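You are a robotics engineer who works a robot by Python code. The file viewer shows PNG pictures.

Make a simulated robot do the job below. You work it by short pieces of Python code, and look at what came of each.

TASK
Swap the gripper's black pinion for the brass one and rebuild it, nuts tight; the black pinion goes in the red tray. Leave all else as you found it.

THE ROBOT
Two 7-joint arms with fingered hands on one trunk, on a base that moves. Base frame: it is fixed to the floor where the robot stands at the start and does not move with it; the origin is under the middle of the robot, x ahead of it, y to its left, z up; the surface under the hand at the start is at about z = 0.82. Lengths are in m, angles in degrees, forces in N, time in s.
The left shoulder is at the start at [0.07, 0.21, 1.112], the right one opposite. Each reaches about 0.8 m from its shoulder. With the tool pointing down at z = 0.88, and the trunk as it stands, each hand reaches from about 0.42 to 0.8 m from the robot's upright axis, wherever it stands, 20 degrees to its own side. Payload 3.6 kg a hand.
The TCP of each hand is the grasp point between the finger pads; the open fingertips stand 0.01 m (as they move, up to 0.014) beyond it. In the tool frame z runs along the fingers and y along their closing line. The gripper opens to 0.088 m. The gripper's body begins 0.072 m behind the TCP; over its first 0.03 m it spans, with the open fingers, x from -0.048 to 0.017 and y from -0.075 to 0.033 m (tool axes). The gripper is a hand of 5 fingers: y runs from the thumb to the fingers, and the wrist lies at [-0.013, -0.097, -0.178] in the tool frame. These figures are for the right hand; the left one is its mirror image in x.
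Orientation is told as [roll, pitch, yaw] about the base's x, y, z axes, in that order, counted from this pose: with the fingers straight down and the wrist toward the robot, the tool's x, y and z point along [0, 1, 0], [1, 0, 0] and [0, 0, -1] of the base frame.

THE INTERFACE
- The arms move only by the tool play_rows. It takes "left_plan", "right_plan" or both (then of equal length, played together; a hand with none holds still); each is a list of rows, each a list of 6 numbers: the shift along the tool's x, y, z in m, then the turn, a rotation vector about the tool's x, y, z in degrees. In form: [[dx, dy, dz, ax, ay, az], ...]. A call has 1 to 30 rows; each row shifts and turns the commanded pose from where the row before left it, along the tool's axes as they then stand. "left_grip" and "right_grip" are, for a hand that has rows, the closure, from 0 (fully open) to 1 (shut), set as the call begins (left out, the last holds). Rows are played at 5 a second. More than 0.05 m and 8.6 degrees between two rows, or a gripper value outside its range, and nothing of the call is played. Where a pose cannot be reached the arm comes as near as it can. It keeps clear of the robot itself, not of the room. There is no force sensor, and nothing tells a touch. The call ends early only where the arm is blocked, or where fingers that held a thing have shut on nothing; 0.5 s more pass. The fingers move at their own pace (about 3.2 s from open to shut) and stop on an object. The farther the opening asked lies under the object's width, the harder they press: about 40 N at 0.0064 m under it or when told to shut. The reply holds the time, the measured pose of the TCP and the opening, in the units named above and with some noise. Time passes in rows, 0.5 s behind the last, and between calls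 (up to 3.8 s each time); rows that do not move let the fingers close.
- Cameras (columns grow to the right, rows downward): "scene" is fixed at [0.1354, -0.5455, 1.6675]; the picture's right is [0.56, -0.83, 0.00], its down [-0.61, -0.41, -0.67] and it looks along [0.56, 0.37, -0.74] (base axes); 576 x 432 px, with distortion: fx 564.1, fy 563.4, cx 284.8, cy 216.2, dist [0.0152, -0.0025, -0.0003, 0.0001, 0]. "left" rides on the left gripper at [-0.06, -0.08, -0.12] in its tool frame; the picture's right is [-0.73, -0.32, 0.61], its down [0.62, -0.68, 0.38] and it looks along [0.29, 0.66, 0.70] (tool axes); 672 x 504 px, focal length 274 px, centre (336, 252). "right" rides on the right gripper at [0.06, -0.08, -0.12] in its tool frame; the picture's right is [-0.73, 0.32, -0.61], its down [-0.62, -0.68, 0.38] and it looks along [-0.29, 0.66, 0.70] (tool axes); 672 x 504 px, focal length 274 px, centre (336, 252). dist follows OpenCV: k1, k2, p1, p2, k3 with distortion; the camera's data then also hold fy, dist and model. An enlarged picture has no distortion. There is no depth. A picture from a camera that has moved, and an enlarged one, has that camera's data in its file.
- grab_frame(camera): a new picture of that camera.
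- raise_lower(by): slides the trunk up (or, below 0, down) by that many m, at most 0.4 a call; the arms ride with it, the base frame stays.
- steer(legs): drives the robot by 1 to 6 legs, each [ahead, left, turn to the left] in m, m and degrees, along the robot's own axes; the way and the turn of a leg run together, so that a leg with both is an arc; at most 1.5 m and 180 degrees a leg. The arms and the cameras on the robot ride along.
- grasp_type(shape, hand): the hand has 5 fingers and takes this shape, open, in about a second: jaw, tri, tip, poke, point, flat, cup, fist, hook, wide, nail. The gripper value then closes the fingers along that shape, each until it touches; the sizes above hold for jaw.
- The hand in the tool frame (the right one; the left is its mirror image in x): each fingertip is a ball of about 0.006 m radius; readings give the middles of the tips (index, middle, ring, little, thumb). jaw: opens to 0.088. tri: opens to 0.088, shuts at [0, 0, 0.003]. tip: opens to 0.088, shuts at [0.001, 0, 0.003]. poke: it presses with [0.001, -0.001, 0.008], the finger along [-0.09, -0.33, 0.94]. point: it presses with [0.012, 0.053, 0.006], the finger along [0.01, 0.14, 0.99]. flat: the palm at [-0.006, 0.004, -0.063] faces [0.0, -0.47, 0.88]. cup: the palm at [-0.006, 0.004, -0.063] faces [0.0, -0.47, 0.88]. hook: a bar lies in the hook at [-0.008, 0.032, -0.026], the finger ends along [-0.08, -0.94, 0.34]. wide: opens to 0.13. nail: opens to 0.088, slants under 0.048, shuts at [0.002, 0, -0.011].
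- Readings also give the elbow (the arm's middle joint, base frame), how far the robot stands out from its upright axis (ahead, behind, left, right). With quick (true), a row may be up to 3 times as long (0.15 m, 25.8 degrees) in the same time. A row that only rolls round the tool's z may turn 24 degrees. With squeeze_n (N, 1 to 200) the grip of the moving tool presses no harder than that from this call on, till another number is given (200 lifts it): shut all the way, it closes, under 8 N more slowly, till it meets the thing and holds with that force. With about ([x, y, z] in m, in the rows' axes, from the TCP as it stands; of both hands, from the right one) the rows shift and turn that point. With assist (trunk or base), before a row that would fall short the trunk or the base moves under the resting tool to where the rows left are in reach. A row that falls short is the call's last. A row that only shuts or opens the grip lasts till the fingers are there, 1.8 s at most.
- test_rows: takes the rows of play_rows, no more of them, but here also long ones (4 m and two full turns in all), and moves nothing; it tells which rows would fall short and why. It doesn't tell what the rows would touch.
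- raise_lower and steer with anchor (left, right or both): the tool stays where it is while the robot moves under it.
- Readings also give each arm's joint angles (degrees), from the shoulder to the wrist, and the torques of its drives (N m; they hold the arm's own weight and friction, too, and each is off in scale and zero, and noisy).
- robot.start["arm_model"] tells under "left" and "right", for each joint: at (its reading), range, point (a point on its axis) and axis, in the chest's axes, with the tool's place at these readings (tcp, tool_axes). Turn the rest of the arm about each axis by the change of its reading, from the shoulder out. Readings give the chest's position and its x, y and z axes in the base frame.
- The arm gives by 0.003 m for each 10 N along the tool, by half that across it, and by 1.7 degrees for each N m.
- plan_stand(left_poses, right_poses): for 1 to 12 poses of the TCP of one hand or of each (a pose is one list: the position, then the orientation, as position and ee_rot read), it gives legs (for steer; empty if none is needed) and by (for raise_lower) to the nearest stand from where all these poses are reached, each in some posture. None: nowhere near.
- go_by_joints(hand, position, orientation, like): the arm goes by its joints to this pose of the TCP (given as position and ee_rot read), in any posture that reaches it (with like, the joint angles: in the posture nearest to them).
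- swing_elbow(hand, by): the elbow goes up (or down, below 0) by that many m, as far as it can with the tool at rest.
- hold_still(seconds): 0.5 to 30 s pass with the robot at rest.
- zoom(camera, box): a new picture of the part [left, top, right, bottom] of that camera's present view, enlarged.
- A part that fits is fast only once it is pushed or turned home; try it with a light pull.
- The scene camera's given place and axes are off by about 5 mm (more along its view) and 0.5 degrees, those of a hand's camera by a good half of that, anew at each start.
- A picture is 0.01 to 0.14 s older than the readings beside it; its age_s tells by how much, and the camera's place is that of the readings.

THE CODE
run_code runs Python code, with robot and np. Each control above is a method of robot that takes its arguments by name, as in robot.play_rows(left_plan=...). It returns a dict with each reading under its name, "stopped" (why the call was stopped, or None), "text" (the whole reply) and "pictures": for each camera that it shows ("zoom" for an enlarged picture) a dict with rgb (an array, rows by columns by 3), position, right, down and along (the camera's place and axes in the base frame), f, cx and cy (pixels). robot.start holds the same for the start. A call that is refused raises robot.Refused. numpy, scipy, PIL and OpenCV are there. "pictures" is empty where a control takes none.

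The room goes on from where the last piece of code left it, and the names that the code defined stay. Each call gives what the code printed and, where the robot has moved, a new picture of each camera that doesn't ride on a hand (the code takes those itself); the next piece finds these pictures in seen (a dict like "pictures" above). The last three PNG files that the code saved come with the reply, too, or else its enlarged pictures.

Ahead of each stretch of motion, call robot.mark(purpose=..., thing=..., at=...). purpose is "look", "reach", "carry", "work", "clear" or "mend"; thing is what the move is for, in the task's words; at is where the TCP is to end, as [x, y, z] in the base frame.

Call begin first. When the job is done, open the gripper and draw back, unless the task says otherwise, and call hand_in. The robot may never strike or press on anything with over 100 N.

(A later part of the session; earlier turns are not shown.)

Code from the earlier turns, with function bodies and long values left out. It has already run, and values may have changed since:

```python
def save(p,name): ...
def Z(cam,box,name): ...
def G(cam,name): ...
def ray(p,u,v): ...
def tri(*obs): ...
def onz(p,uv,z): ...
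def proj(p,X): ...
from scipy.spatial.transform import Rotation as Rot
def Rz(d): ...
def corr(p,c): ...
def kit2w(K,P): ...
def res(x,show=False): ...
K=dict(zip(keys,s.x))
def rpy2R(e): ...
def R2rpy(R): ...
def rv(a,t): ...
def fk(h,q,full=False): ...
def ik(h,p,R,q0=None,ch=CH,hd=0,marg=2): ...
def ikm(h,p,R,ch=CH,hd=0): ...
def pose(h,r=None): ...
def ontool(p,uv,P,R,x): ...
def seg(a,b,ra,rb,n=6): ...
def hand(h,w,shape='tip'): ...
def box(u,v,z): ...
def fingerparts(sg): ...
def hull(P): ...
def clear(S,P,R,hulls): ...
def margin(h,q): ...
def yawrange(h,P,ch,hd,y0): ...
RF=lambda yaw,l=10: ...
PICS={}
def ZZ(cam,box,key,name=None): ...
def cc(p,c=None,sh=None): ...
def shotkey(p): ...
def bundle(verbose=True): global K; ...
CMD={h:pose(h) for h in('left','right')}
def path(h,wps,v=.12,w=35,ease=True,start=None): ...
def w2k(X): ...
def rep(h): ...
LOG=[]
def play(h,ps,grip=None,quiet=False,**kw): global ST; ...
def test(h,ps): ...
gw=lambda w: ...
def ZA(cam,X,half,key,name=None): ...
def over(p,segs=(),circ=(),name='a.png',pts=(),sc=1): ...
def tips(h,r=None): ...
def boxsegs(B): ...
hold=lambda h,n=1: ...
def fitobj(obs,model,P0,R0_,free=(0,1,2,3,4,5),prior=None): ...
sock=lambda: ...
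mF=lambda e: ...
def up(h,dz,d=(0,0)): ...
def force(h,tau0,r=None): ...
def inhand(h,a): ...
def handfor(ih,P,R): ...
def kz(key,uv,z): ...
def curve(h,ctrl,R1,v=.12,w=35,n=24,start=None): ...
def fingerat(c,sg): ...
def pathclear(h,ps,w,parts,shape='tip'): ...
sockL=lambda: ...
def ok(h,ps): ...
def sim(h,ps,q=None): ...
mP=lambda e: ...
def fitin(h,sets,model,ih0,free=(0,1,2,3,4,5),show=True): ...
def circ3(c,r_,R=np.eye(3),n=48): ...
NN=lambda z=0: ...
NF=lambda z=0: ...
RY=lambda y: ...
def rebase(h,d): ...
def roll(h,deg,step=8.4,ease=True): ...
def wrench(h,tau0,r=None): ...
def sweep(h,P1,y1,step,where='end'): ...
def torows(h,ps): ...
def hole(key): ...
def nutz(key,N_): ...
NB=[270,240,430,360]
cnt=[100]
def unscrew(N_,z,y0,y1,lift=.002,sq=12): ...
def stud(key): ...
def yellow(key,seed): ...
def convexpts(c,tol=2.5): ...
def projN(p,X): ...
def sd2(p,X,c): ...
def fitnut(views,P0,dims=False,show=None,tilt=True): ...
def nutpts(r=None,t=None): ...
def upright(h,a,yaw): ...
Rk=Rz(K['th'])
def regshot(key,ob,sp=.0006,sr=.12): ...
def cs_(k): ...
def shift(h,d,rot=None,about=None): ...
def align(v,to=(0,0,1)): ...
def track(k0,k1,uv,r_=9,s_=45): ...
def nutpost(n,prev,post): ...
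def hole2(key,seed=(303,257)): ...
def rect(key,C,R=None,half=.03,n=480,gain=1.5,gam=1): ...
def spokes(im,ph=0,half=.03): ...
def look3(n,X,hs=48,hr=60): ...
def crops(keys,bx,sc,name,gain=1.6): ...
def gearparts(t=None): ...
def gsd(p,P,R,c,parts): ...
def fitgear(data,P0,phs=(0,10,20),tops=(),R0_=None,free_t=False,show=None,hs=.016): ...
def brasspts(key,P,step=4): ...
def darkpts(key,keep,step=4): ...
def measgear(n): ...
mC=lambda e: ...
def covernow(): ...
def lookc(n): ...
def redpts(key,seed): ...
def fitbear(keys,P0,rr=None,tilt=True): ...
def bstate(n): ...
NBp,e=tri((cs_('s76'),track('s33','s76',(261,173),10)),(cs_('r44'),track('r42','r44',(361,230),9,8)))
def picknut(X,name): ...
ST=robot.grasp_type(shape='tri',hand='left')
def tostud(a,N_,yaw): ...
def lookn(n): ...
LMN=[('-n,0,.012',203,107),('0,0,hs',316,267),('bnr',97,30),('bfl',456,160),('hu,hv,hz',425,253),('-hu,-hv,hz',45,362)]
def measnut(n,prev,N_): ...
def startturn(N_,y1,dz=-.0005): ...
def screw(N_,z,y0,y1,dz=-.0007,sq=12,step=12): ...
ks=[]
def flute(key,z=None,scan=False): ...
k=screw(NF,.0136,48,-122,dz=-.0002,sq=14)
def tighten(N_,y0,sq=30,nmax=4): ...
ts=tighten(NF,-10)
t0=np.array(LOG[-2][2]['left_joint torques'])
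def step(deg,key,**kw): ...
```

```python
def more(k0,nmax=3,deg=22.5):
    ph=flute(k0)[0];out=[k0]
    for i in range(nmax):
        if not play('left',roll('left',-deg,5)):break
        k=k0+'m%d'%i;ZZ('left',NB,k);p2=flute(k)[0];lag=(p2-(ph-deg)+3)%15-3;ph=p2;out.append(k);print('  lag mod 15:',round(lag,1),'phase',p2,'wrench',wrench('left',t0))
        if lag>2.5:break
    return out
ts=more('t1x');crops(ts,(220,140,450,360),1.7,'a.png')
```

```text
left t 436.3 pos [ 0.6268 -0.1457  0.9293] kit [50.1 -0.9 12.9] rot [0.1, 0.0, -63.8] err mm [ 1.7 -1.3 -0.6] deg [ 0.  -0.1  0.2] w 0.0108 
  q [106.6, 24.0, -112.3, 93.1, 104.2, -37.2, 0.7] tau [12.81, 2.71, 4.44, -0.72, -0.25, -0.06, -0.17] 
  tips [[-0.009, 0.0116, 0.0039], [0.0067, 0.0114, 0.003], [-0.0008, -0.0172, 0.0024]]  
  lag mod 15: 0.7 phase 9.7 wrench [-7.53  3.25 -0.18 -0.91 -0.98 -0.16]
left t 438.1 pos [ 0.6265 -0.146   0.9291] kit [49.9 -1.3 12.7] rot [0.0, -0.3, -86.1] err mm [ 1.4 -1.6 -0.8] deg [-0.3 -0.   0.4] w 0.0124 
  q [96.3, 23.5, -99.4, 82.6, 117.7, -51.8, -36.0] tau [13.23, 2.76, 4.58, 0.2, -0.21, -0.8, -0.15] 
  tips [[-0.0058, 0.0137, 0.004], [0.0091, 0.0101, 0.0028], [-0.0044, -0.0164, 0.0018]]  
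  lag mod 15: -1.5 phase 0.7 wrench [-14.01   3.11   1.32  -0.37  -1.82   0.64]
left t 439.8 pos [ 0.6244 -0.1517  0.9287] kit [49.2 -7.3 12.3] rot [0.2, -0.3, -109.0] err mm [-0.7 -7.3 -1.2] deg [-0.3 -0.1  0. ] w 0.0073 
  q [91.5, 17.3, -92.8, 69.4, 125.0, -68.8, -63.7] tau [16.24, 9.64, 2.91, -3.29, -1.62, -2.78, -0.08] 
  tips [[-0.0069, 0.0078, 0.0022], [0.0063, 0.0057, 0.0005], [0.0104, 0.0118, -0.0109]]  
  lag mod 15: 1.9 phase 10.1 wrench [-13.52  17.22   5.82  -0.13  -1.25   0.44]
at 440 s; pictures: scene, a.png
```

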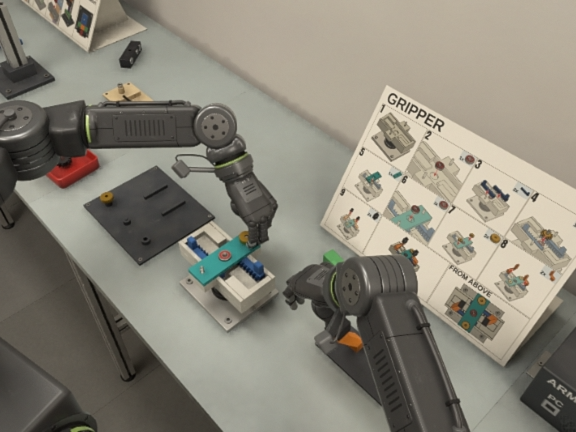

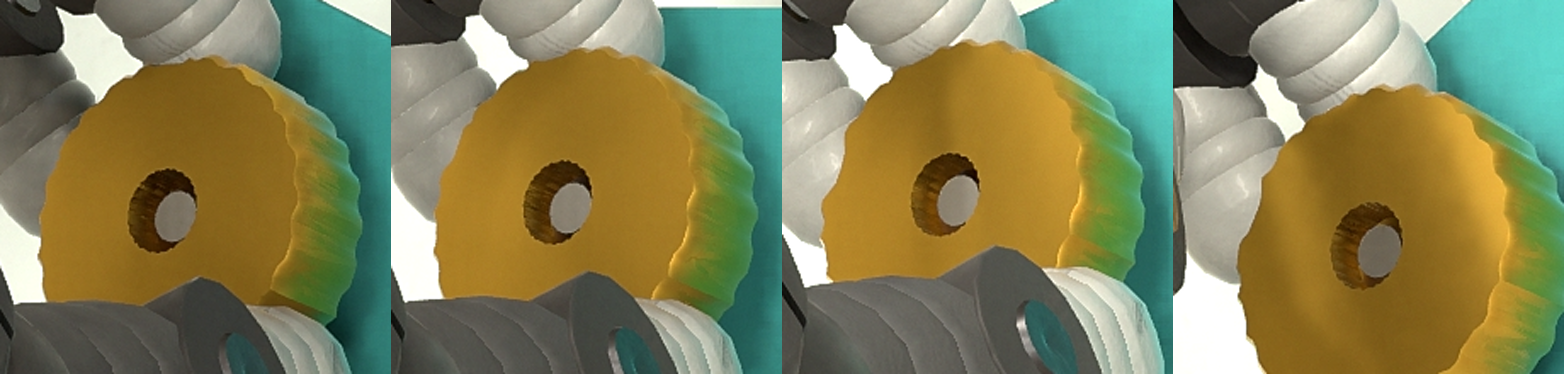

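```python
ZZ('left',[230,200,470,380],'l84','a.png')
robot.mark(purpose='mend',thing='far nut',at=NF(.03).tolist())
play('left',[(CMD['left'][0]+[0,-.003,.001],CMD['left'][1]),(CMD['left'][0]+[0,-.003,.005],CMD['left'][1]),(CMD['left'][0]+[0,-.002,.010],CMD['left'][1]),(CMD['left'][0]+[0,0,.014],CMD['left'][1])]+[(CMD['left'][0]+[0,0,.015],CMD['left'][1])]*2,grip=gw(.04),squeeze_n=15)
ZZ('left',NB,'l85','b.png');ZZ('scene',[180,208,286,288],'s85','c.png')
```

```text
left t 442.3 pos [ 0.6256 -0.1444  0.9452] kit [48.6  0.1 28.8] rot [0.1, 0.1, -108.7] err mm [ 0.5 -0.   0.3] deg [ 0.1 -0.1  0.3] w 0.0402 
  q [95.0, 17.3, -94.4, 69.0, 127.8, -70.0, -63.4] tau [15.34, 0.74, 5.37, -0.61, 0.26, 0.13, -0.03] 
  tips [[-0.0083, 0.027, 0.0029], [0.0075, 0.0267, 0.0032], [-0.0006, -0.0275, 0.0037]]
at 442 s; pictures: scene, a.png, b.png, c.png
```

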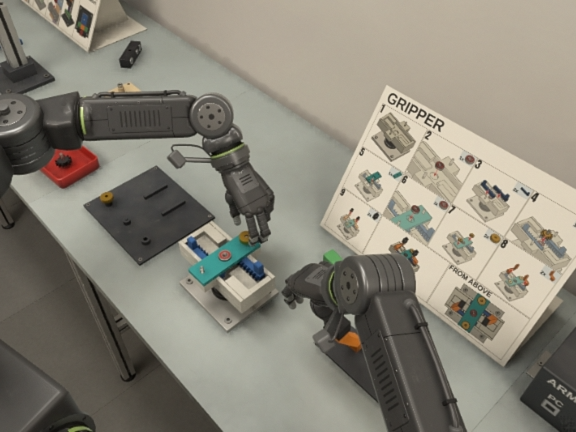

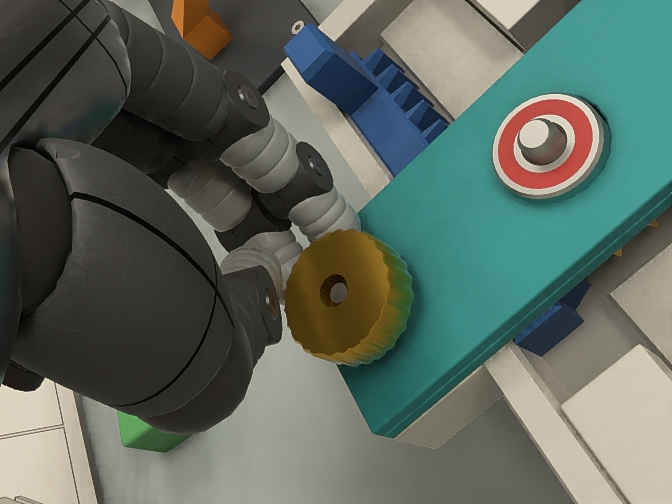

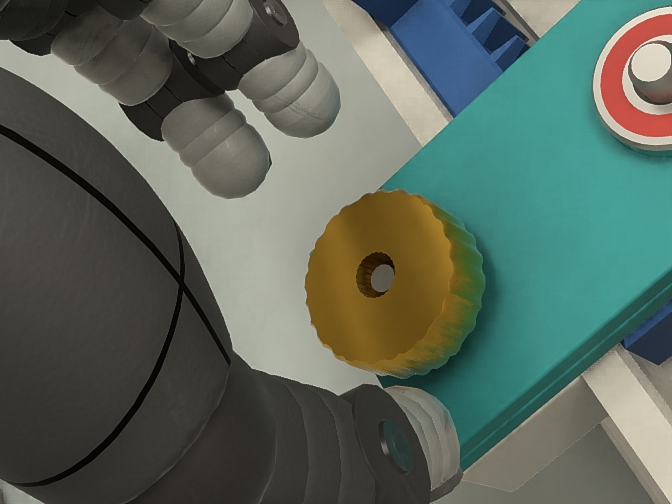

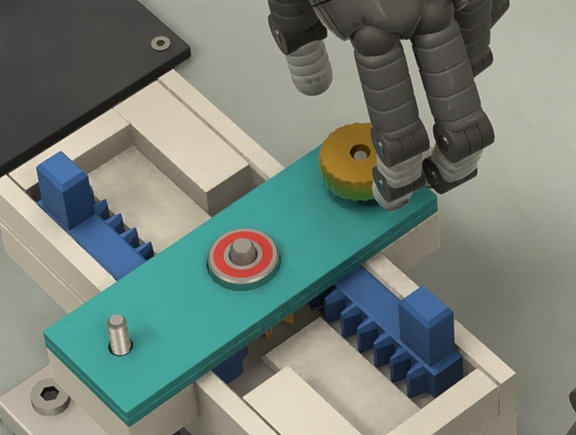

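```python
robot.mark(purpose='work',thing='far nut',at=NF(.013).tolist())
p1=path('left',[(NF(.018),RY(-45))],v=.05,w=40)
play('left',p1+path('left',[(NF(.0132),RY(-45))],v=.012,start=p1[-1]),grip=gw(.037))
ZZ('left',NB,'t2o');print(flute('t2o'),hole2('t2o'));t0=np.array(ST['left_joint torques'])
play('left',hold('left',2),grip=1,squeeze_n=24);ZZ('left',NB,'t2');print(flute('t2'),hole2('t2'))
def fine(k0,nmax=3,deg=7,maxlag=7):
    ph=flute(k0)[0];out=[k0];tot=0
    for i in range(nmax):
        if not play('left',roll('left',-deg,3.5)):break
        k=k0+'f%d'%i;ZZ('left',NB,k);p2=flute(k)[0];lag=(p2-(ph-deg)+4)%15-4;ph=p2;out.append(k);tot+=lag;print('  lag',round(lag,1),'total',round(tot,1),'phase',p2,'wrench',wrench('left',t0))
        if tot>maxlag or abs(ST['left_fingertips'][4][0])>.003:break
    return out
ts=fine('t2');crops(ts,(220,140,450,360),1.7,'a.png')
```

```text
left t 444.9 pos [ 0.6269 -0.1438  0.9294] kit [49.7  1.  13. ] rot [0.1, 0.0, -44.9] err mm [ 1.8  0.6 -0.2] deg [ 0.1 -0.1  0.1] w 0.0363 
  q [117.7, 19.0, -124.6, 99.2, 89.1, -31.0, 39.6] tau [13.79, 2.12, 4.94, -1.95, -0.38, 0.35, 0.02] 
  tips [[-0.0062, 0.0255, 0.0027], [0.0074, 0.024, 0.0028], [-0.0009, -0.0252, 0.0017]]  
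(10.7, 0.141) [314.5 253.5]
left t 446.8 pos [ 0.6273 -0.1433  0.9293] kit [50.   1.6 12.9] rot [0.1, 0.0, -44.9] err mm [ 2.2  1.1 -0.3] deg [ 0.1 -0.1  0.1] w 0.0154 
  q [117.7, 19.0, -124.6, 99.2, 89.1, -31.0, 39.6] tau [13.4, 0.87, 5.24, -1.93, -0.16, 0.61, 0.05] 
  tips [[-0.0071, 0.0139, 0.0039], [0.0084, 0.0126, 0.0032], [0.0006, -0.0169, 0.0016]]  
(11.2, 0.139) [317.5 249.5]
left t 447.8 pos [ 0.6276 -0.1433  0.9295] kit [50.3  1.6 13.1] rot [0.0, -0.2, -51.6] err mm [ 2.5  1.1 -0.1] deg [-0.2 -0.1  0.4] w 0.0161 
  q [114.8, 21.0, -121.5, 97.4, 95.6, -31.5, 25.0] tau [12.67, 0.35, 6.12, -1.14, 0.05, 0.75, 0.07] 
  tips [[-0.0073, 0.0143, 0.0033], [0.0073, 0.0106, 0.0016], [-0.0012, -0.017, 0.0017]]  
  lag 6.5 total 6.5 phase 10.7 wrench [ 2.4  -4.57 -0.5   0.18  0.8  -0.33]
left t 448.8 pos [ 0.6274 -0.1429  0.9295] kit [50.   2.  13.1] rot [0.0, 0.0, -58.3] err mm [ 2.3  1.5 -0.1] deg [0.  0.  0.7] w 0.015 
  q [111.9, 22.5, -118.1, 95.2, 103.0, -33.3, 9.9] tau [13.3, -0.11, 6.73, -0.41, 0.42, 0.84, -0.03] 
  tips [[-0.0112, 0.0143, 0.0035], [0.0073, 0.0106, 0.0016], [-0.0029, -0.0161, 0.0018]]  
  lag 6.8 total 13.3 phase 10.5 wrench [ 1.01 -4.3   1.4  -0.16  0.99 -0.83]
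at 449 s; pictures: scene, a.png
```

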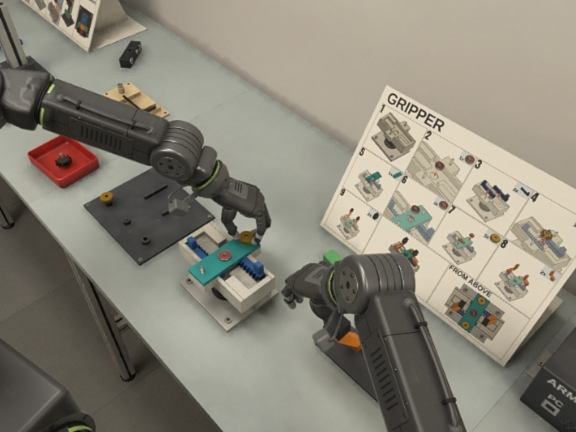

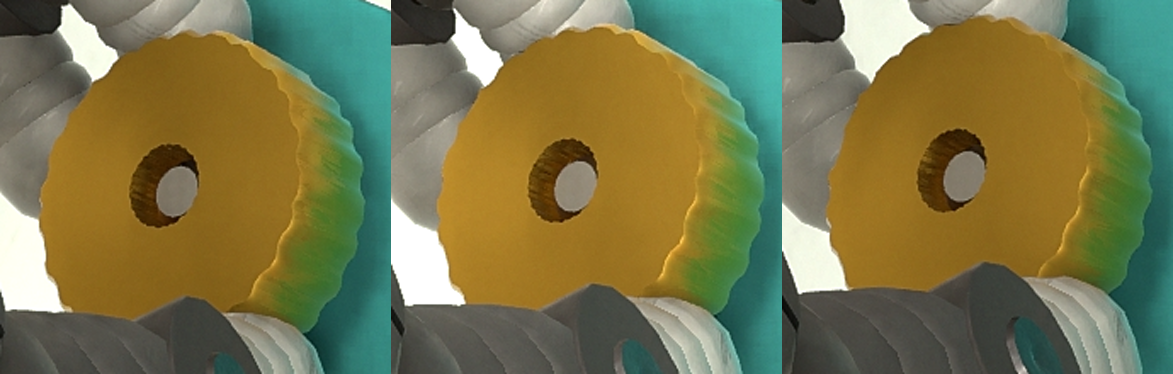

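```python
robot.mark(purpose='clear',thing='far nut',at=NF(.04).tolist())
play('left',hold('left')+path('left',[up('left',.025)],v=.06,ease=False),grip=gw(.038),squeeze_n=12)
ZZ('left',NB,'l86')
picknut(NBp,'near nut')
robot.mark(purpose='carry',thing='near nut',at=NN(.018).tolist())
play('left',path('left',[up('left',.025)],v=.03))
ZZ('left',NB,'l87')
a=fitnut([('l87',hole2('l87'))],pose('left')[0]);print(inhand('left',a)[0],hole2('l87'))
if ST['left_width']>.014 and np.linalg.norm(inhand('left',a)[0])<.005:
    tostud(a,NN,-10);lookn('88')
```

```text
left t 451.1 pos [ 0.6245 -0.1455  0.9553] kit [47.8 -1.2 38.9] rot [0.0, 0.0, -58.6] err mm [-0.6 -1.1  0.7] deg [0.  0.  0.4] w 0.0368 
  q [113.4, 23.2, -115.4, 95.1, 105.3, -36.6, 8.7] tau [13.91, 1.73, 5.3, -1.61, -0.09, 0.26, -0.07] 
  tips [[-0.0068, 0.025, 0.0041], [0.0068, 0.0244, 0.0027], [0.0011, -0.0262, 0.0032]]  
left t 456.0 pos [0.6073 0.2002 0.8488] kit [-50.1 330.7 -67.6] rot [-0.1, 0.0, -9.9] err mm [-0.4  0.8  0. ] deg [-0.1  0.   0.1] w 0.0368 
  q [107.0, 71.9, -125.5, 111.2, 61.6, -39.6, 44.2] tau [8.43, -2.04, 5.86, -0.18, -0.35, 0.2, 0.02] 
  tips [[-0.0068, 0.025, 0.0041], [0.0068, 0.0244, 0.0027], [0.0011, -0.0262, 0.0032]]  
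left t 458.0 pos [0.6076 0.1999 0.8488] kit [-49.8 330.5 -67.6] rot [-0.1, 0.0, -9.9] err mm [-0.1  0.5  0. ] deg [-0.1  0.   0.1] w 0.0158 
  q [107.0, 71.9, -125.4, 111.2, 61.5, -39.6, 44.3] tau [8.42, -1.81, 5.56, -0.09, -0.32, 0.11, -0.02] 
  tips [[-0.0079, 0.0145, 0.0041], [0.0075, 0.0138, 0.0032], [0.0, -0.0168, 0.0025]]  
left t 459.6 pos [0.6076 0.1998 0.8731] kit [-49.7 330.4 -43.3] rot [-0.1, 0.0, -9.9] err mm [-0.1  0.4 -0.7] deg [-0.1  0.   0.1] w 0.0163 
  q [109.7, 73.1, -123.8, 112.3, 65.6, -43.0, 41.0] tau [9.19, -1.71, 5.64, -0.22, -0.25, 0.26, -0.03] 
  tips [[-0.0079, 0.0145, 0.0041], [0.0075, 0.0138, 0.0032], [-0.0002, -0.0172, 0.0026]]  
top kit [-50.5 328.9 -40.8] tilt [-2.1  0.5] med 0.7
[-0.0015 -0.0008 -0.0024] [305. 265.]
[[ 0.329  0.319  0.301  0.279  0.254  0.228  0.201  0.174  0.146  0.118
   0.09   0.062  0.035  0.011  0.001]
 [-0.029 -0.003  0.019  0.035  0.048  0.058  0.065  0.07   0.073  0.074
   0.073  0.069  0.063  0.05   0.04 ]]
left t 464.4 pos [ 0.5335 -0.1211  0.9448] kit [-46.4   1.1  28.4] rot [1.7, -0.6, -9.6] err mm [ 1.2 -0.6  0.3] deg [-0.3  0.1  0.4] w 0.0151 
  q [118.5, 20.0, -114.5, 124.1, 65.1, -68.7, 101.5] tau [11.65, 2.39, 4.35, -1.34, -0.61, -0.11, -0.03] 
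  tips [[-0.0082, 0.0119, 0.0044], [0.0072, 0.0137, 0.0028], [-0.0002, -0.0172, 0.0026]]
at 464 s; pictures: scene, c.png, b.png, a.png
```

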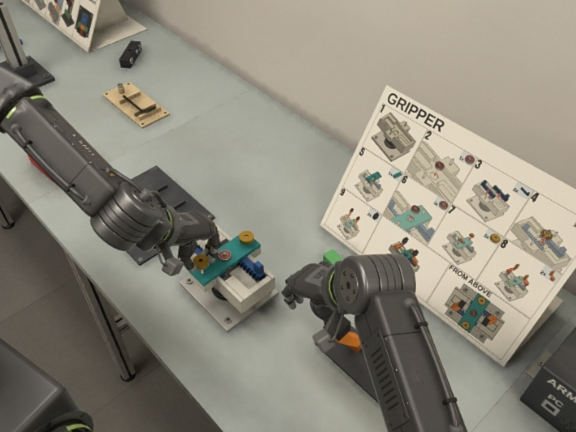

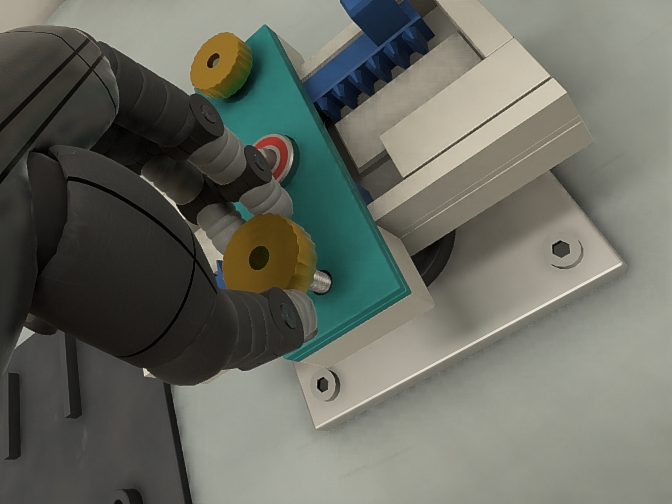

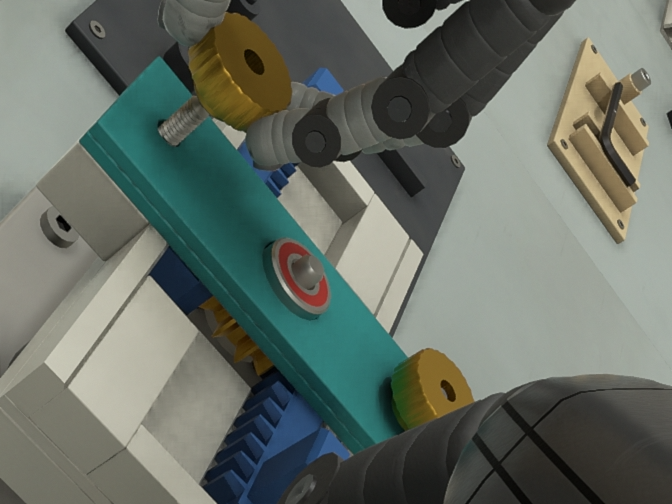

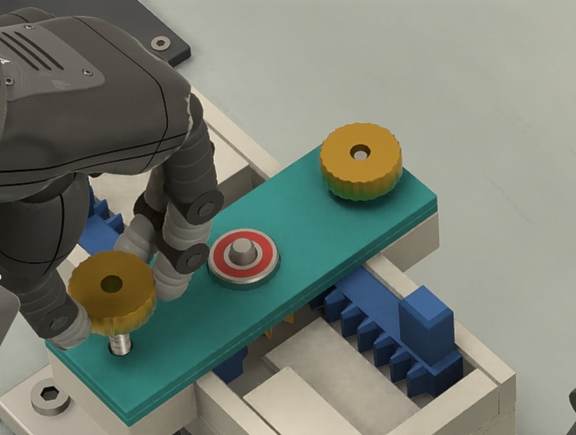

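```python
regshot('r88',[LMN[0]]+[(m,*track('r79','r88',(u,v),10,12)) for m,u,v in LMN[1:]])
LM88=[('-bu,-bv,bz',561,248),('-bu,bv,bz',322,384),('n,0,hn',213,61),('-hu,-hv,hz',568,93)];regshot('l88w',LM88)
ob=[('l88',hole2('l88')),('s88',(112,284)),('r88',(254,62))]
X,e=tri(*[(cs_(k),uv) for k,uv in ob]);print(ob[0],Rk.T@(X-NN())*1e3,e)
a=fitnut(ob[:1],X);a=fitnut(ob,X);print('hub',Rk.T@(X-a[1][:,2]*.0144-NN())*1e3);print(proj(cs_('l88w'),NN(0)),proj(cs_('r88'),NN(.012)))
```

```text
r88 shot [ 1.1 -0.9 -0.2] [-0.    0.07  0.06] res [ 0.5 -2.3 -0.4 -1.5 -0.  -0.3  0.2  2.5 -1.7  0.   1.9  1.6]
l88w shot [-0.3 -0.2  0.4] [-0.   -0.01 -0.02] res [-0.3  0.9  1.  -0.   0.5 -0.4 -1.1 -0.6]
('l88', array([307., 265.])) [ 0.8893  0.8958 28.5924] [0.0003, 0.0001, 0.0003]
top kit [-47.6   0.5  29.6] tilt [1.6 0.7] med 0.74
top kit [-47.1   0.8  28.7] tilt [ 2.5 -0.1] med 1.06
hub [ 0.9268  1.5195 14.206 ]
[320.9317 282.7666] [203.4709 104.6599]
at 464 s; pictures: none, as the robot has not moved
```

```python
def measnut(n,prev,N_):
    lookn(n);regshot('r'+n,[LMN[0]]+[(m,*track('r88','r'+n,(u,v),8,4)) for m,u,v in LMN[1:] if m in('0,0,hs','bnr','-hu,-hv,hz')]);regshot('l'+n+'w',[(m,*track('l88w','l'+n+'w',(u,v),10,30)) for m,u,v in LM88])
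    ob=[('l'+n,hole2('l'+n)),('s'+n,track(prev[1][0],'s'+n,prev[1][1],13)),('r'+n,track(prev[2][0],'r'+n,prev[2][1],14))]
    X,e=tri(*[(cs_(k),uv) for k,uv in ob]);print(ob[0],'rel stud',Rk.T@(X-N_())*1e3,e);return ob,Rk.T@(X-N_())
Q=Rot.from_rotvec(Rk@np.radians([-1.7,0,0])).as_matrix()
play('left',path('left',[shift('left',Rk@[-.0006,-.0009,-.0007],Q)],v=.005,w=4))
ob,d=measnut('89',ob,NN)
if np.hypot(*d[:2])<.001:
    play('left',path('left',[up('left',-.001,-.5*d[:2]),up('left',-.005,-.5*d[:2])],v=.008));ob,d=measnut('90',ob,NN)
```

```text
left t 465.7 pos [ 0.5325 -0.1207  0.9428] kit [-47.5   1.3  26.4] rot [0.3, -0.3, -9.6] err mm [ 0.9  0.6 -1. ] deg [0.  0.2 0.4] w 0.0152 
  q [118.0, 20.9, -114.3, 124.6, 64.4, -67.8, 102.0] tau [11.65, 1.07, 5.0, -1.04, -0.59, -0.19, 0.04] 
  tips [[-0.0068, 0.0126, 0.0039], [0.0075, 0.0131, 0.0034], [-0.0002, -0.0172, 0.0026]]  
r89 shot [ 0.9 -0.6 -0.7] [ 0.04  0.15 -0.08] res [ 0.5 -5.8 -0.6  1.  -0.5  2.6  1.1  2.3]
l89w shot [-1.1 -0.1  0.6] [-0.04 -0.13 -0.01] res [-0.3  1.2  0.8  0.3  0.3 -0.4 -1.6 -0.8]
('l89', array([309., 267.])) rel stud [-0.6522  0.3397 27.862 ] [0.0001, 0.0002, 0.0003]
left t 466.8 pos [ 0.5327 -0.1223  0.939 ] kit [-46.9  -0.2  22.6] rot [0.3, -0.3, -9.7] err mm [ 0.9 -0.8  0.2] deg [0.  0.2 0.3] w 0.0152 
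  q [117.4, 20.7, -114.6, 124.4, 63.7, -67.8, 102.3] tau [10.7, 2.09, 4.59, -1.43, -0.72, -0.22, 0.0] 
  tips [[-0.0068, 0.0126, 0.0039], [0.0075, 0.0131, 0.0034], [-0.0001, -0.0173, 0.0028]]  
r90 shot [ 0.8 -0.4 -0.9] [-0.02  0.18 -0.14] res [ 1.1 -7.5 -0.6  0.1 -0.5  3.8  0.5  3.9]
l90w shot [-0.3  0.1 -0.3] [-0.07 -0.01  0.02] res [ 0.1  1.5  0.5  0.8 -0.1 -0.9 -0.6 -0.8]
('l90', array([309., 267.])) rel stud [ 0.4521  0.1715 23.7496] [0.0003, 0.0002, 0.0003]
at 467 s; pictures: scene, c.png, b.png, a.png
```

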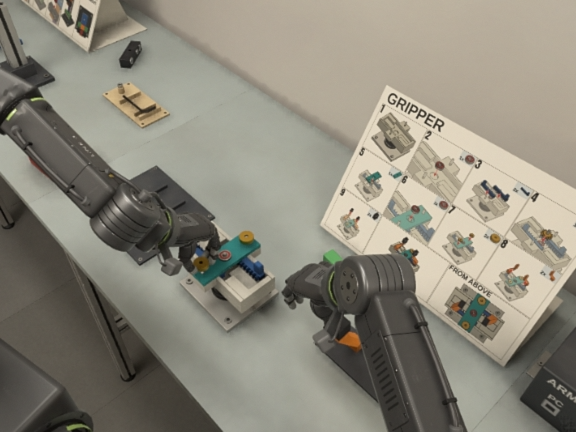

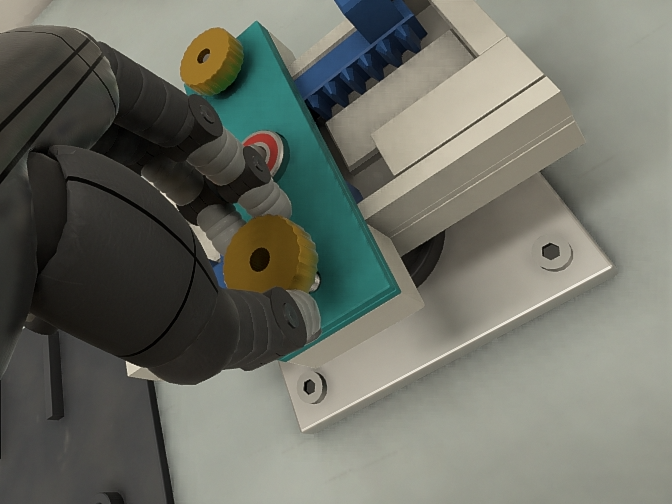

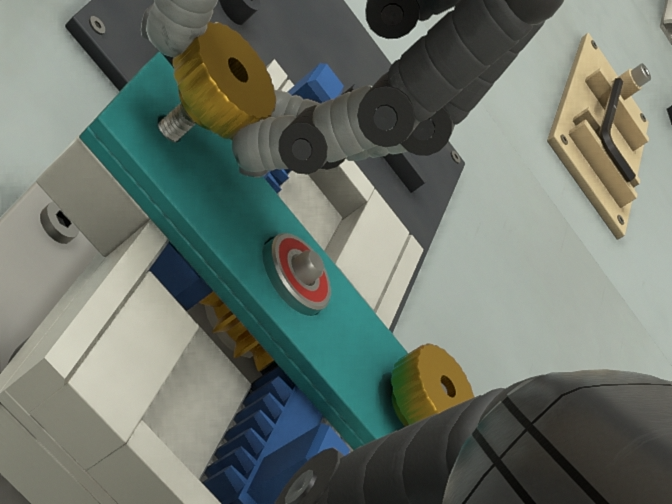

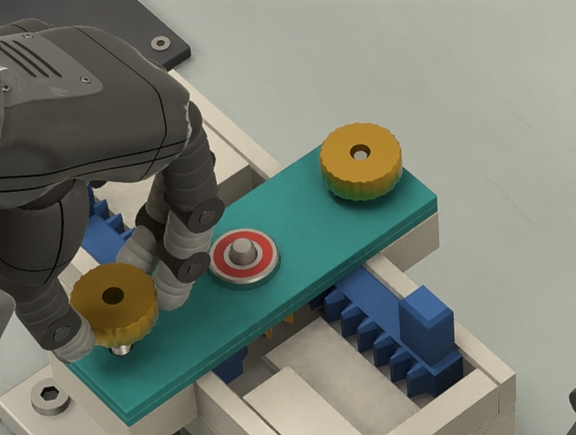

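```python
play('left',path('left',[up('left',-.0058)],v=.008));ZZ('left',NB,'l91');print(hole2('l91'))
if w2k(pose('left')[0])[2]<.0185:
    robot.mark(purpose='work',thing='near nut',at=NN(.0135).tolist())
    play('left',startturn(NN,-135));ZZ('left',NB,'l92')
    rise=.0036;ks=['l91','l92']
    for i in range(2):
        k=screw(NN,.0133+rise,42,-138,dz=-.0013);ks.append(k);rise-=.0005
    crops(ks,(265,210,350,310),4,'a.png',2)
```

```text
left t 468.4 pos [ 0.5327 -0.1214  0.9342] kit [-47.1   0.6  17.8] rot [0.3, -0.3, -9.6] err mm [0.9 0.1 1.2] deg [0.  0.2 0.4] w 0.016 
  q [116.5, 20.5, -115.0, 124.4, 62.5, -67.8, 103.0] tau [10.78, 2.16, 3.47, -1.3, -0.42, -0.21, -0.05] 
  tips [[-0.0078, 0.0123, 0.0032], [0.0075, 0.0131, 0.0034], [-0.0002, -0.0182, 0.0034]]  
[303. 267.]
left t 472.5 pos [ 0.5314 -0.1209  0.9339] kit [-48.5   0.8  17.5] rot [0.0, -0.3, -134.7] err mm [-0.2  1.   1.4] deg [-0.2  0.2  0.3] w 0.0155 
  q [94.7, 23.7, -96.2, 87.8, 130.8, -75.1, -77.2] tau [14.7, 2.81, 5.02, -1.83, -0.73, 0.14, -0.2] 
  tips [[-0.0089, 0.0134, 0.0042], [0.0075, 0.0141, 0.0045], [0.0002, -0.0154, 0.0021]]  
left t 482.2 pos [ 0.5311 -0.121   0.9325] kit [-48.8   0.6  16.1] rot [0.1, -0.3, -137.5] err mm [-0.5  0.8  0.5] deg [-0.3  0.2  0.5] w 0.0194 
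  q [95.5, 22.8, -97.6, 86.7, 132.3, -76.2, -80.5] tau [14.34, 1.5, 5.57, -2.26, -0.72, 0.57, -0.21] 
  tips [[-0.0082, 0.0137, 0.004], [0.0069, 0.0149, 0.003], [0.0012, -0.0163, 0.0027]]  
left t 491.5 pos [ 0.5308 -0.1215  0.9316] kit [-48.9   0.1  15.2] rot [0.2, 0.2, -137.4] err mm [-0.8  0.3  0.1] deg [-0.  -0.3  0.6] w 0.0165 
  q [96.0, 22.8, -98.2, 87.2, 132.2, -75.6, -80.3] tau [14.01, 1.33, 5.65, -1.22, -0.34, 0.38, -0.19] 
  tips [[-0.0078, 0.0149, 0.0037], [0.008, 0.0147, 0.004], [0.0005, -0.0162, 0.0031]]
at 492 s; pictures: scene, a.png
```

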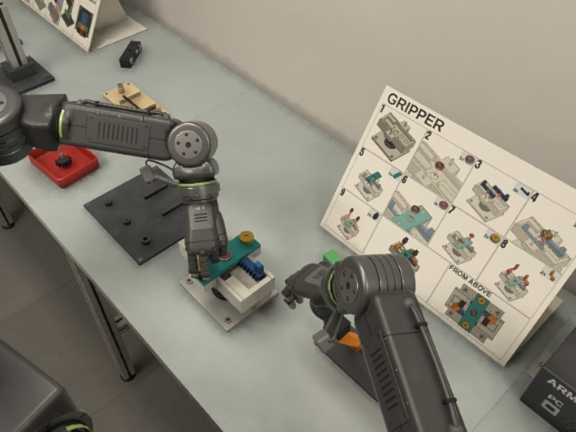

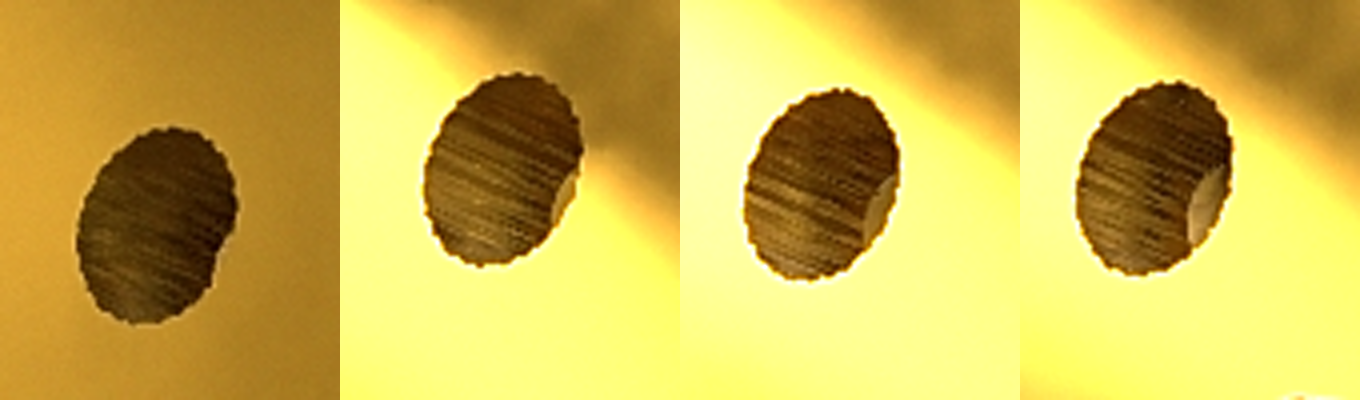

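```python
ks=[]
for i in range(5):
    k=screw(NN,.0135+rise,42,-138,dz=-.0004)
    if k is None:break
    ks.append(k);rise-=.0005
print(rise);crops([ks[2],ks[3],ks[4],'l25','t2'],(270,210,345,295),4,'a.png',1.6)
```

```text
left t 501.3 pos [ 0.5317 -0.1218  0.9326] kit [-48.    0.   16.2] rot [-0.1, 0.0, -137.6] err mm [ 0.1 -0.   0.5] deg [0.1 0.1 0.4] w 0.0168 
  q [97.5, 22.5, -100.2, 86.7, 134.3, -75.1, -81.6] tau [15.92, 1.88, 6.21, -3.02, -0.41, 1.0, -0.28] 
  tips [[-0.0082, 0.0141, 0.0033], [0.0079, 0.0155, 0.0026], [0.0008, -0.0154, 0.0023]]  
left t 511.0 pos [ 0.5297 -0.1221  0.9312] kit [-49.9  -0.8  14.8] rot [0.3, 0.0, -137.8] err mm [-1.9 -0.3 -0.4] deg [-0.2 -0.2  0.2] w 0.0158 
  q [96.3, 22.6, -98.8, 86.9, 132.9, -75.5, -81.2] tau [15.05, 2.03, 6.28, -2.86, -0.61, 0.76, -0.25] 
  tips [[-0.0076, 0.0134, 0.0042], [0.0069, 0.0139, 0.0034], [-0.0001, -0.0164, 0.0028]]  
left t 520.7 pos [ 0.5307 -0.1222  0.9331] kit [-48.9  -0.6  16.7] rot [0.0, 0.0, -137.6] err mm [-0.9 -0.4  2. ] deg [0.  0.  0.4] w 0.0161 
  q [96.1, 22.5, -98.5, 86.7, 132.6, -75.8, -80.7] tau [14.81, 1.82, 6.02, -1.46, -0.26, 0.43, -0.2] 
  tips [[-0.0076, 0.0135, 0.0039], [0.0069, 0.0149, 0.004], [0.0007, -0.0159, 0.0012]]  
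left t 530.5 pos [ 0.5319 -0.1221  0.9319] kit [-47.7  -0.2  15.5] rot [0.2, -0.2, -137.8] err mm [ 0.3 -0.3  1.3] deg [-0.3  0.   0.2] w 0.0174 
  q [96.1, 22.6, -98.6, 86.7, 132.8, -75.8, -81.2] tau [15.55, 1.98, 6.25, -3.0, -0.74, 0.71, -0.24] 
  tips [[-0.0075, 0.0141, 0.0042], [0.0077, 0.0142, 0.0046], [0.001, -0.0163, 0.0014]]  
left t 540.1 pos [ 0.5315 -0.1213  0.9304] kit [-48.3   0.4  14. ] rot [-0.1, -0.1, -137.9] err mm [-0.1  0.5  0.3] deg [0.  0.1 0.1] w 0.0167 
  q [95.9, 22.5, -98.4, 86.5, 132.7, -76.1, -81.1] tau [14.81, 1.91, 6.44, -2.23, -0.54, 0.64, -0.24] 
  tips [[-0.0081, 0.0136, 0.0049], [0.0067, 0.0157, 0.0038], [0.0006, -0.015, 0.002]]  
9.999999999999983e-05
at 540 s; pictures: scene, a.png
```

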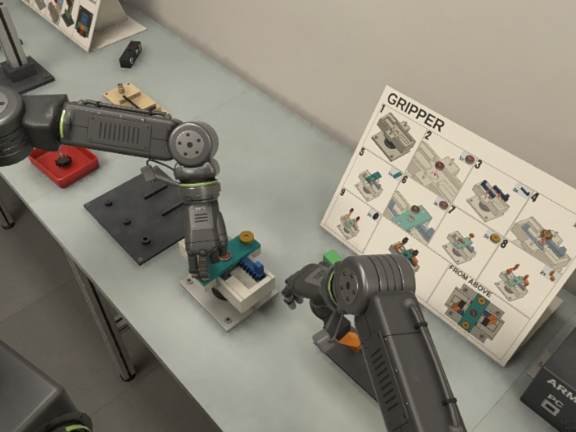

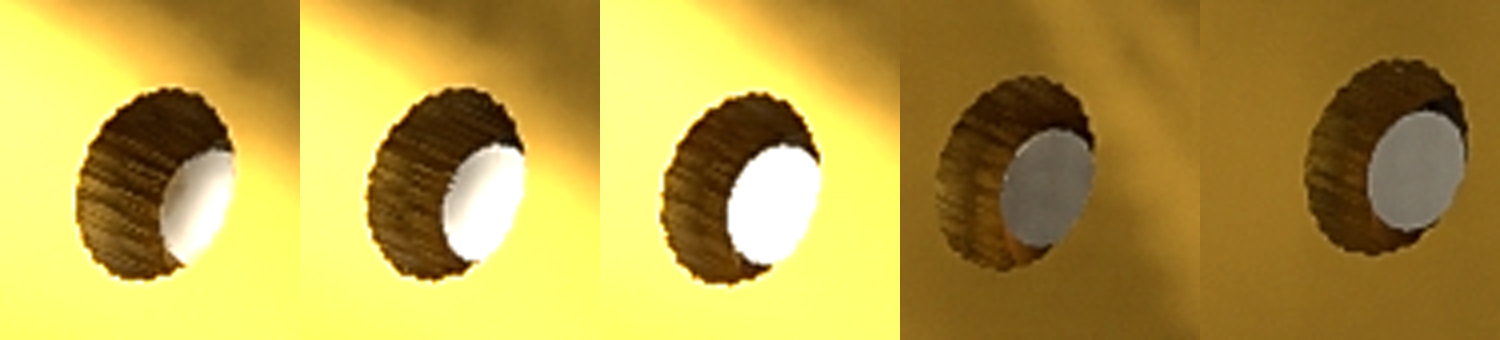

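```python
play('left',hold('left')+sweep('left',NN(.0132),15,17,'start'),grip=gw(.038),quiet=True)
ZZ('left',NB,'t3o');print(flute('t3o'));t0=np.array(ST['left_joint torques'])
play('left',hold('left',2)+roll('left',-45,7.5),grip=1,squeeze_n=22);ZZ('left',NB,'t3');print(flute('t3'))
ts=['t3']
if abs(ST['left_fingertips'][4][0])<.0025: ts=fine('t3',nmax=8,deg=10,maxlag=8)
crops(ts[-3:],(220,140,450,360),1.7,'a.png',1.3)
```

```text
(11.1, 0.158)
left t 547.6 pos [ 0.5339 -0.1211  0.9293] kit [-46.    1.2  12.9] rot [0.1, -0.1, -29.8] err mm [ 2.3  0.7 -0.3] deg [ 0.  -0.1  0.2] w 0.0144 
  q [123.2, 23.0, -124.3, 124.9, 61.4, -46.3, 86.8] tau [10.77, 0.54, 4.57, -0.99, -0.24, 0.64, -0.02] 
  tips [[-0.009, 0.0123, 0.003], [0.0103, 0.0091, 0.0029], [0.0002, -0.0166, 0.0013]]  
(12.3, 0.111)
left t 549.0 pos [ 0.5347 -0.121   0.93  ] kit [-45.3   1.5  13.6] rot [0.4, 0.1, -39.6] err mm [3.1 0.8 0.4] deg [ 0.4 -0.2  0.4] w 0.0135 
  q [124.1, 24.6, -126.3, 123.7, 63.8, -38.1, 74.8] tau [10.34, 0.15, 5.24, 1.86, 0.57, 1.23, 0.1] 
  tips [[-0.0083, 0.0117, 0.0032], [0.004, 0.0111, 0.0028], [0.0012, -0.0164, 0.0018]]  
  lag 8.3 total 8.3 phase 10.6 wrench [-7.1  -3.44  1.42 -0.26  0.57 -0.41]
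at 549 s; pictures: scene, a.png
```

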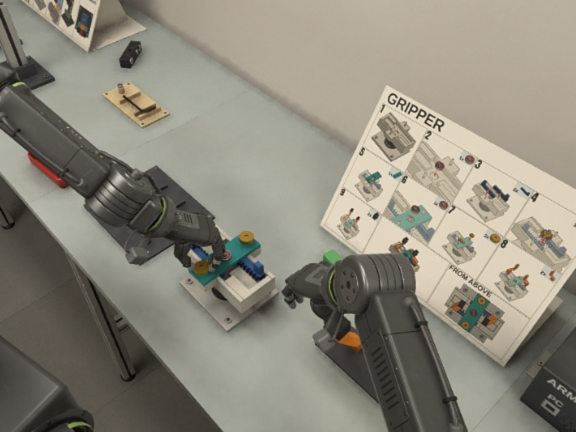

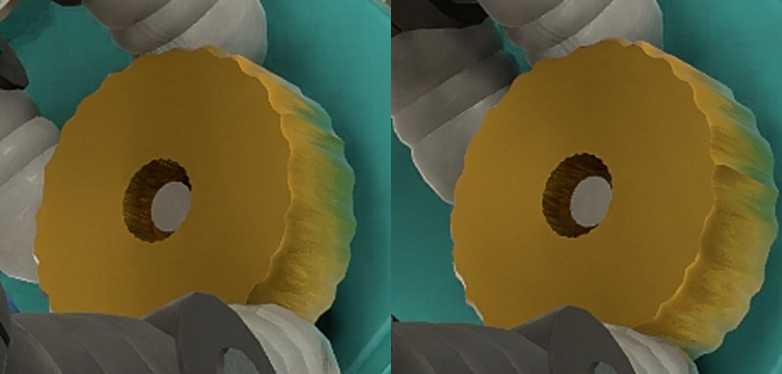

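```python
ts=fine(ts[-1],nmax=8,deg=7,maxlag=10);crops(ts[-4:],(220,140,450,360),1.7,'a.png',1.3)
```

```text
left t 550.0 pos [ 0.5363 -0.1193  0.9302] kit [-44.1   3.5  13.8] rot [0.1, -0.1, -46.8] err mm [4.7 2.5 0.6] deg [-0.  -0.1  0.2] w 0.0132 
  q [124.7, 25.7, -127.9, 122.6, 67.6, -32.0, 64.4] tau [10.51, -0.73, 6.46, 2.27, 0.69, 1.95, 0.22] 
  tips [[-0.0099, 0.0134, 0.0033], [0.0073, 0.0094, 0.0035], [-0.0021, -0.0173, 0.0025]]  
  lag 9.8 total 9.8 phase 13.4 wrench [-6.21 -6.68  2.58 -0.29  1.01 -0.65]
left t 551.0 pos [ 0.537  -0.1201  0.9302] kit [-43.2   2.9  13.8] rot [-0.2, 0.0, -53.6] err mm [5.4 1.7 0.6] deg [-0.1  0.2  0.4] w 0.0127 
  q [123.6, 27.0, -127.6, 120.6, 75.5, -28.4, 49.8] tau [9.4, -1.29, 5.86, 1.92, 0.72, 1.53, 0.16] 
  tips [[-0.0113, 0.0128, 0.0031], [0.0054, 0.0093, 0.0038], [-0.003, -0.0172, 0.0015]]  
  lag -1.4 total 8.4 phase 5.0 wrench [-2.73 -8.28 -0.4  -0.07  1.4  -0.84]
left t 552.0 pos [ 0.5366 -0.1203  0.9294] kit [-43.6   2.6  13. ] rot [0.3, 0.0, -60.4] err mm [ 5.   1.5 -0.2] deg [ 0.1 -0.3  0.6] w 0.0114 
  q [121.2, 28.8, -125.6, 118.9, 83.9, -27.5, 34.0] tau [9.8, -0.99, 6.39, 2.01, 0.73, 1.06, 0.15] 
  tips [[-0.0147, 0.0118, 0.0031], [0.0064, 0.0103, 0.003], [0.0023, -0.0168, 0.0021]]  
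  lag 6.8 total 15.2 phase 4.8 wrench [-4.06 -8.22  1.59  0.14  1.11 -0.7 ]
at 552 s; pictures: scene, a.png
```

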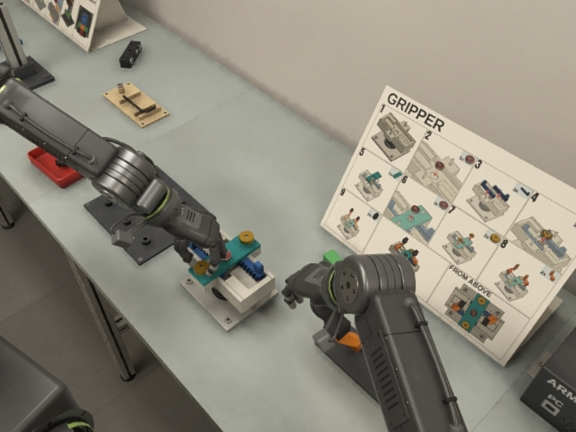

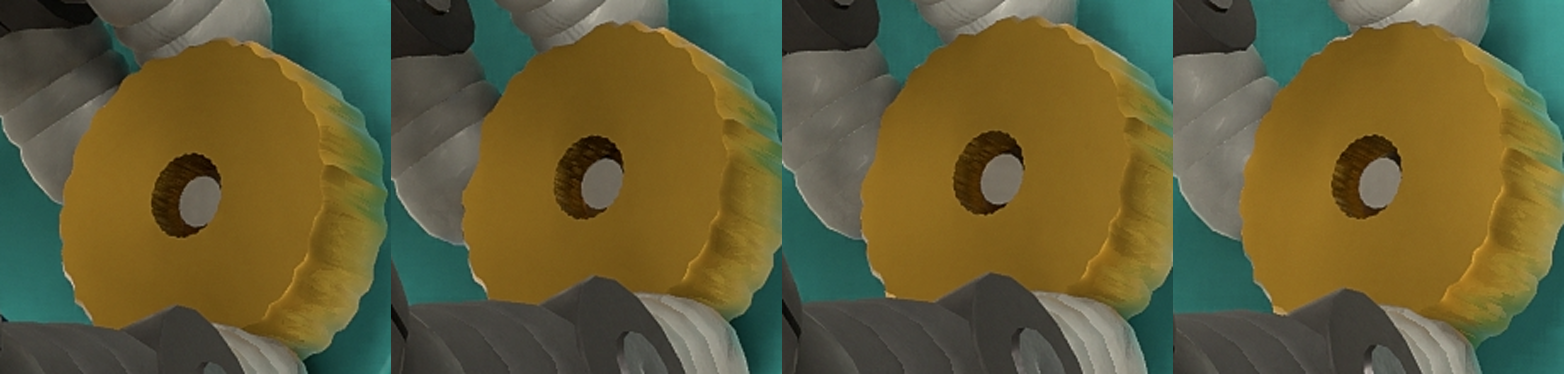

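```python
play('left',hold('left',2),grip=gw(.037));ZZ('left',NB,'t4o');print(flute('t4o'),hole2('t4o'))
e=pose('left')[0]-NN(.0132)
if np.abs(e).max()>.0012:play('left',[shift('left',-.7*e)])
t0=np.array(ST['left_joint torques'])
play('left',hold('left',2),grip=1,squeeze_n=24);ZZ('left',NB,'t4');print(flute('t4'),hole2('t4'))
ts=fine('t4',nmax=5,deg=7,maxlag=10);crops(ts[-4:],(220,140,450,360),1.7,'a.png',1.3)
```

```text
left t 554.0 pos [ 0.534  -0.1215  0.93  ] kit [-45.8   0.8  13.6] rot [0.0, 0.1, -60.4] err mm [2.4 0.3 0.4] deg [0.1 0.  0.6] w 0.0376 
  q [121.2, 28.6, -125.5, 118.9, 84.3, -27.5, 33.8] tau [11.3, 0.81, 5.07, -1.51, -0.27, 0.35, 0.01] 
  tips [[-0.0082, 0.0251, 0.0032], [0.0068, 0.0253, 0.0034], [0.001, -0.0259, 0.0033]]  
(2.1, 0.137) [319.5 255. ]
left t 554.6 pos [ 0.5309 -0.1216  0.9286] kit [-48.8   0.   12.2] rot [-0.1, 0.1, -60.3] err mm [ 1.   0.4 -0.7] deg [0.  0.1 0.7] w 0.0376 
  q [121.2, 28.7, -125.5, 119.2, 83.7, -27.5, 34.6] tau [11.73, 0.02, 4.59, -1.4, -0.3, 0.22, -0.02] 
  tips [[-0.0082, 0.0251, 0.0032], [0.0068, 0.0253, 0.0034], [0.001, -0.0259, 0.0033]]  
left t 556.5 pos [ 0.5309 -0.1213  0.9285] kit [-48.9   0.3  12.1] rot [-0.1, 0.1, -60.3] err mm [ 1.   0.7 -0.8] deg [0.  0.1 0.7] w 0.0161 
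  q [121.2, 28.7, -125.5, 119.3, 83.6, -27.5, 34.7] tau [11.41, 0.33, 5.38, -1.64, -0.3, 0.53, 0.02] 
  tips [[-0.0065, 0.0144, 0.0033], [0.0058, 0.014, 0.0035], [-0.0008, -0.0162, 0.002]]  
(2.0, 0.161) [308.5 255.5]
left t 557.4 pos [ 0.5312 -0.1214  0.9286] kit [-48.6   0.3  12.2] rot [0.2, -0.2, -67.4] err mm [ 1.3  0.6 -0.7] deg [-0.1 -0.3  0.6] w 0.016 
  q [118.9, 30.1, -123.6, 117.2, 94.1, -27.3, 17.1] tau [11.1, 0.84, 5.88, -0.79, 0.06, 0.7, -0.06] 
  tips [[-0.0057, 0.0151, 0.0034], [0.0058, 0.014, 0.0035], [-0.0018, -0.016, 0.0021]]  
  lag 2.5 total 2.5 phase 12.5 wrench [-0.97  1.48  2.81 -0.65  0.47 -0.64]
left t 558.5 pos [ 0.5312 -0.1214  0.9287] kit [-48.6   0.3  12.3] rot [-0.1, -0.1, -74.7] err mm [ 1.3  0.6 -0.6] deg [-0.1  0.1  0.3] w 0.0147 
  q [114.5, 31.9, -119.0, 114.4, 103.6, -31.0, -0.1] tau [11.67, 0.83, 6.34, -1.42, 0.01, 0.72, -0.06] 
  tips [[-0.0079, 0.0142, 0.0028], [0.0058, 0.014, 0.0035], [-0.0003, -0.0162, 0.0023]]  
  lag -2.9 total -0.4 phase 2.6 wrench [ 0.46  1.03  3.57 -0.58  0.44 -0.55]
left t 559.3 pos [ 0.5311 -0.1216  0.9287] kit [-48.6   0.1  12.3] rot [-0.3, -0.1, -81.5] err mm [ 1.2  0.4 -0.6] deg [-0.1  0.3  0.5] w 0.0147 
  q [111.5, 32.6, -115.6, 111.8, 111.2, -34.7, -13.7] tau [11.81, 0.26, 6.48, -0.31, 0.38, 0.64, -0.03] 
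  tips [[-0.0079, 0.0142, 0.0028], [0.0058, 0.014, 0.0035], [-0.0003, -0.0162, 0.0023]]  
  lag 1.4 total 1.0 phase 12.0 wrench [-2.67  0.55  4.04 -0.71  0.16 -0.44]
left t 560.1 pos [ 0.5313 -0.1214  0.9286] kit [-48.5   0.3  12.2] rot [0.0, -0.5, -88.4] err mm [ 1.4  0.6 -0.7] deg [-0.5 -0.   0.6] w 0.0148 
  q [107.3, 33.4, -111.1, 109.2, 115.9, -39.6, -25.7] tau [11.79, 0.59, 5.91, 0.33, 0.52, -0.04, -0.09] 
  tips [[-0.0079, 0.0142, 0.0028], [0.0058, 0.014, 0.0035], [-0.0012, -0.0164, 0.0016]]  
  lag 1.5 total 2.5 phase 6.5 wrench [-5.66  2.88  4.42 -0.72 -0.03 -0.38]
left t 560.9 pos [ 0.5309 -0.121   0.9306] kit [-48.9   0.6  14.2] rot [0.0, -0.3, -95.3] err mm [1.  1.  1.3] deg [-0.3  0.   0.7] w 0.0148 
  q [103.9, 33.1, -107.2, 106.0, 120.0, -45.1, -35.7] tau [11.58, -0.34, 5.6, 0.14, 0.58, -0.32, -0.09] 
  tips [[-0.0085, 0.0151, 0.0043], [0.0058, 0.014, 0.0035], [-0.0012, -0.0162, 0.0014]]  
  lag 2.7 total 5.2 phase 2.2 wrench [-3.17  0.8   3.48 -0.29  0.45 -0.59]
at 561 s; pictures: scene, a.png
```

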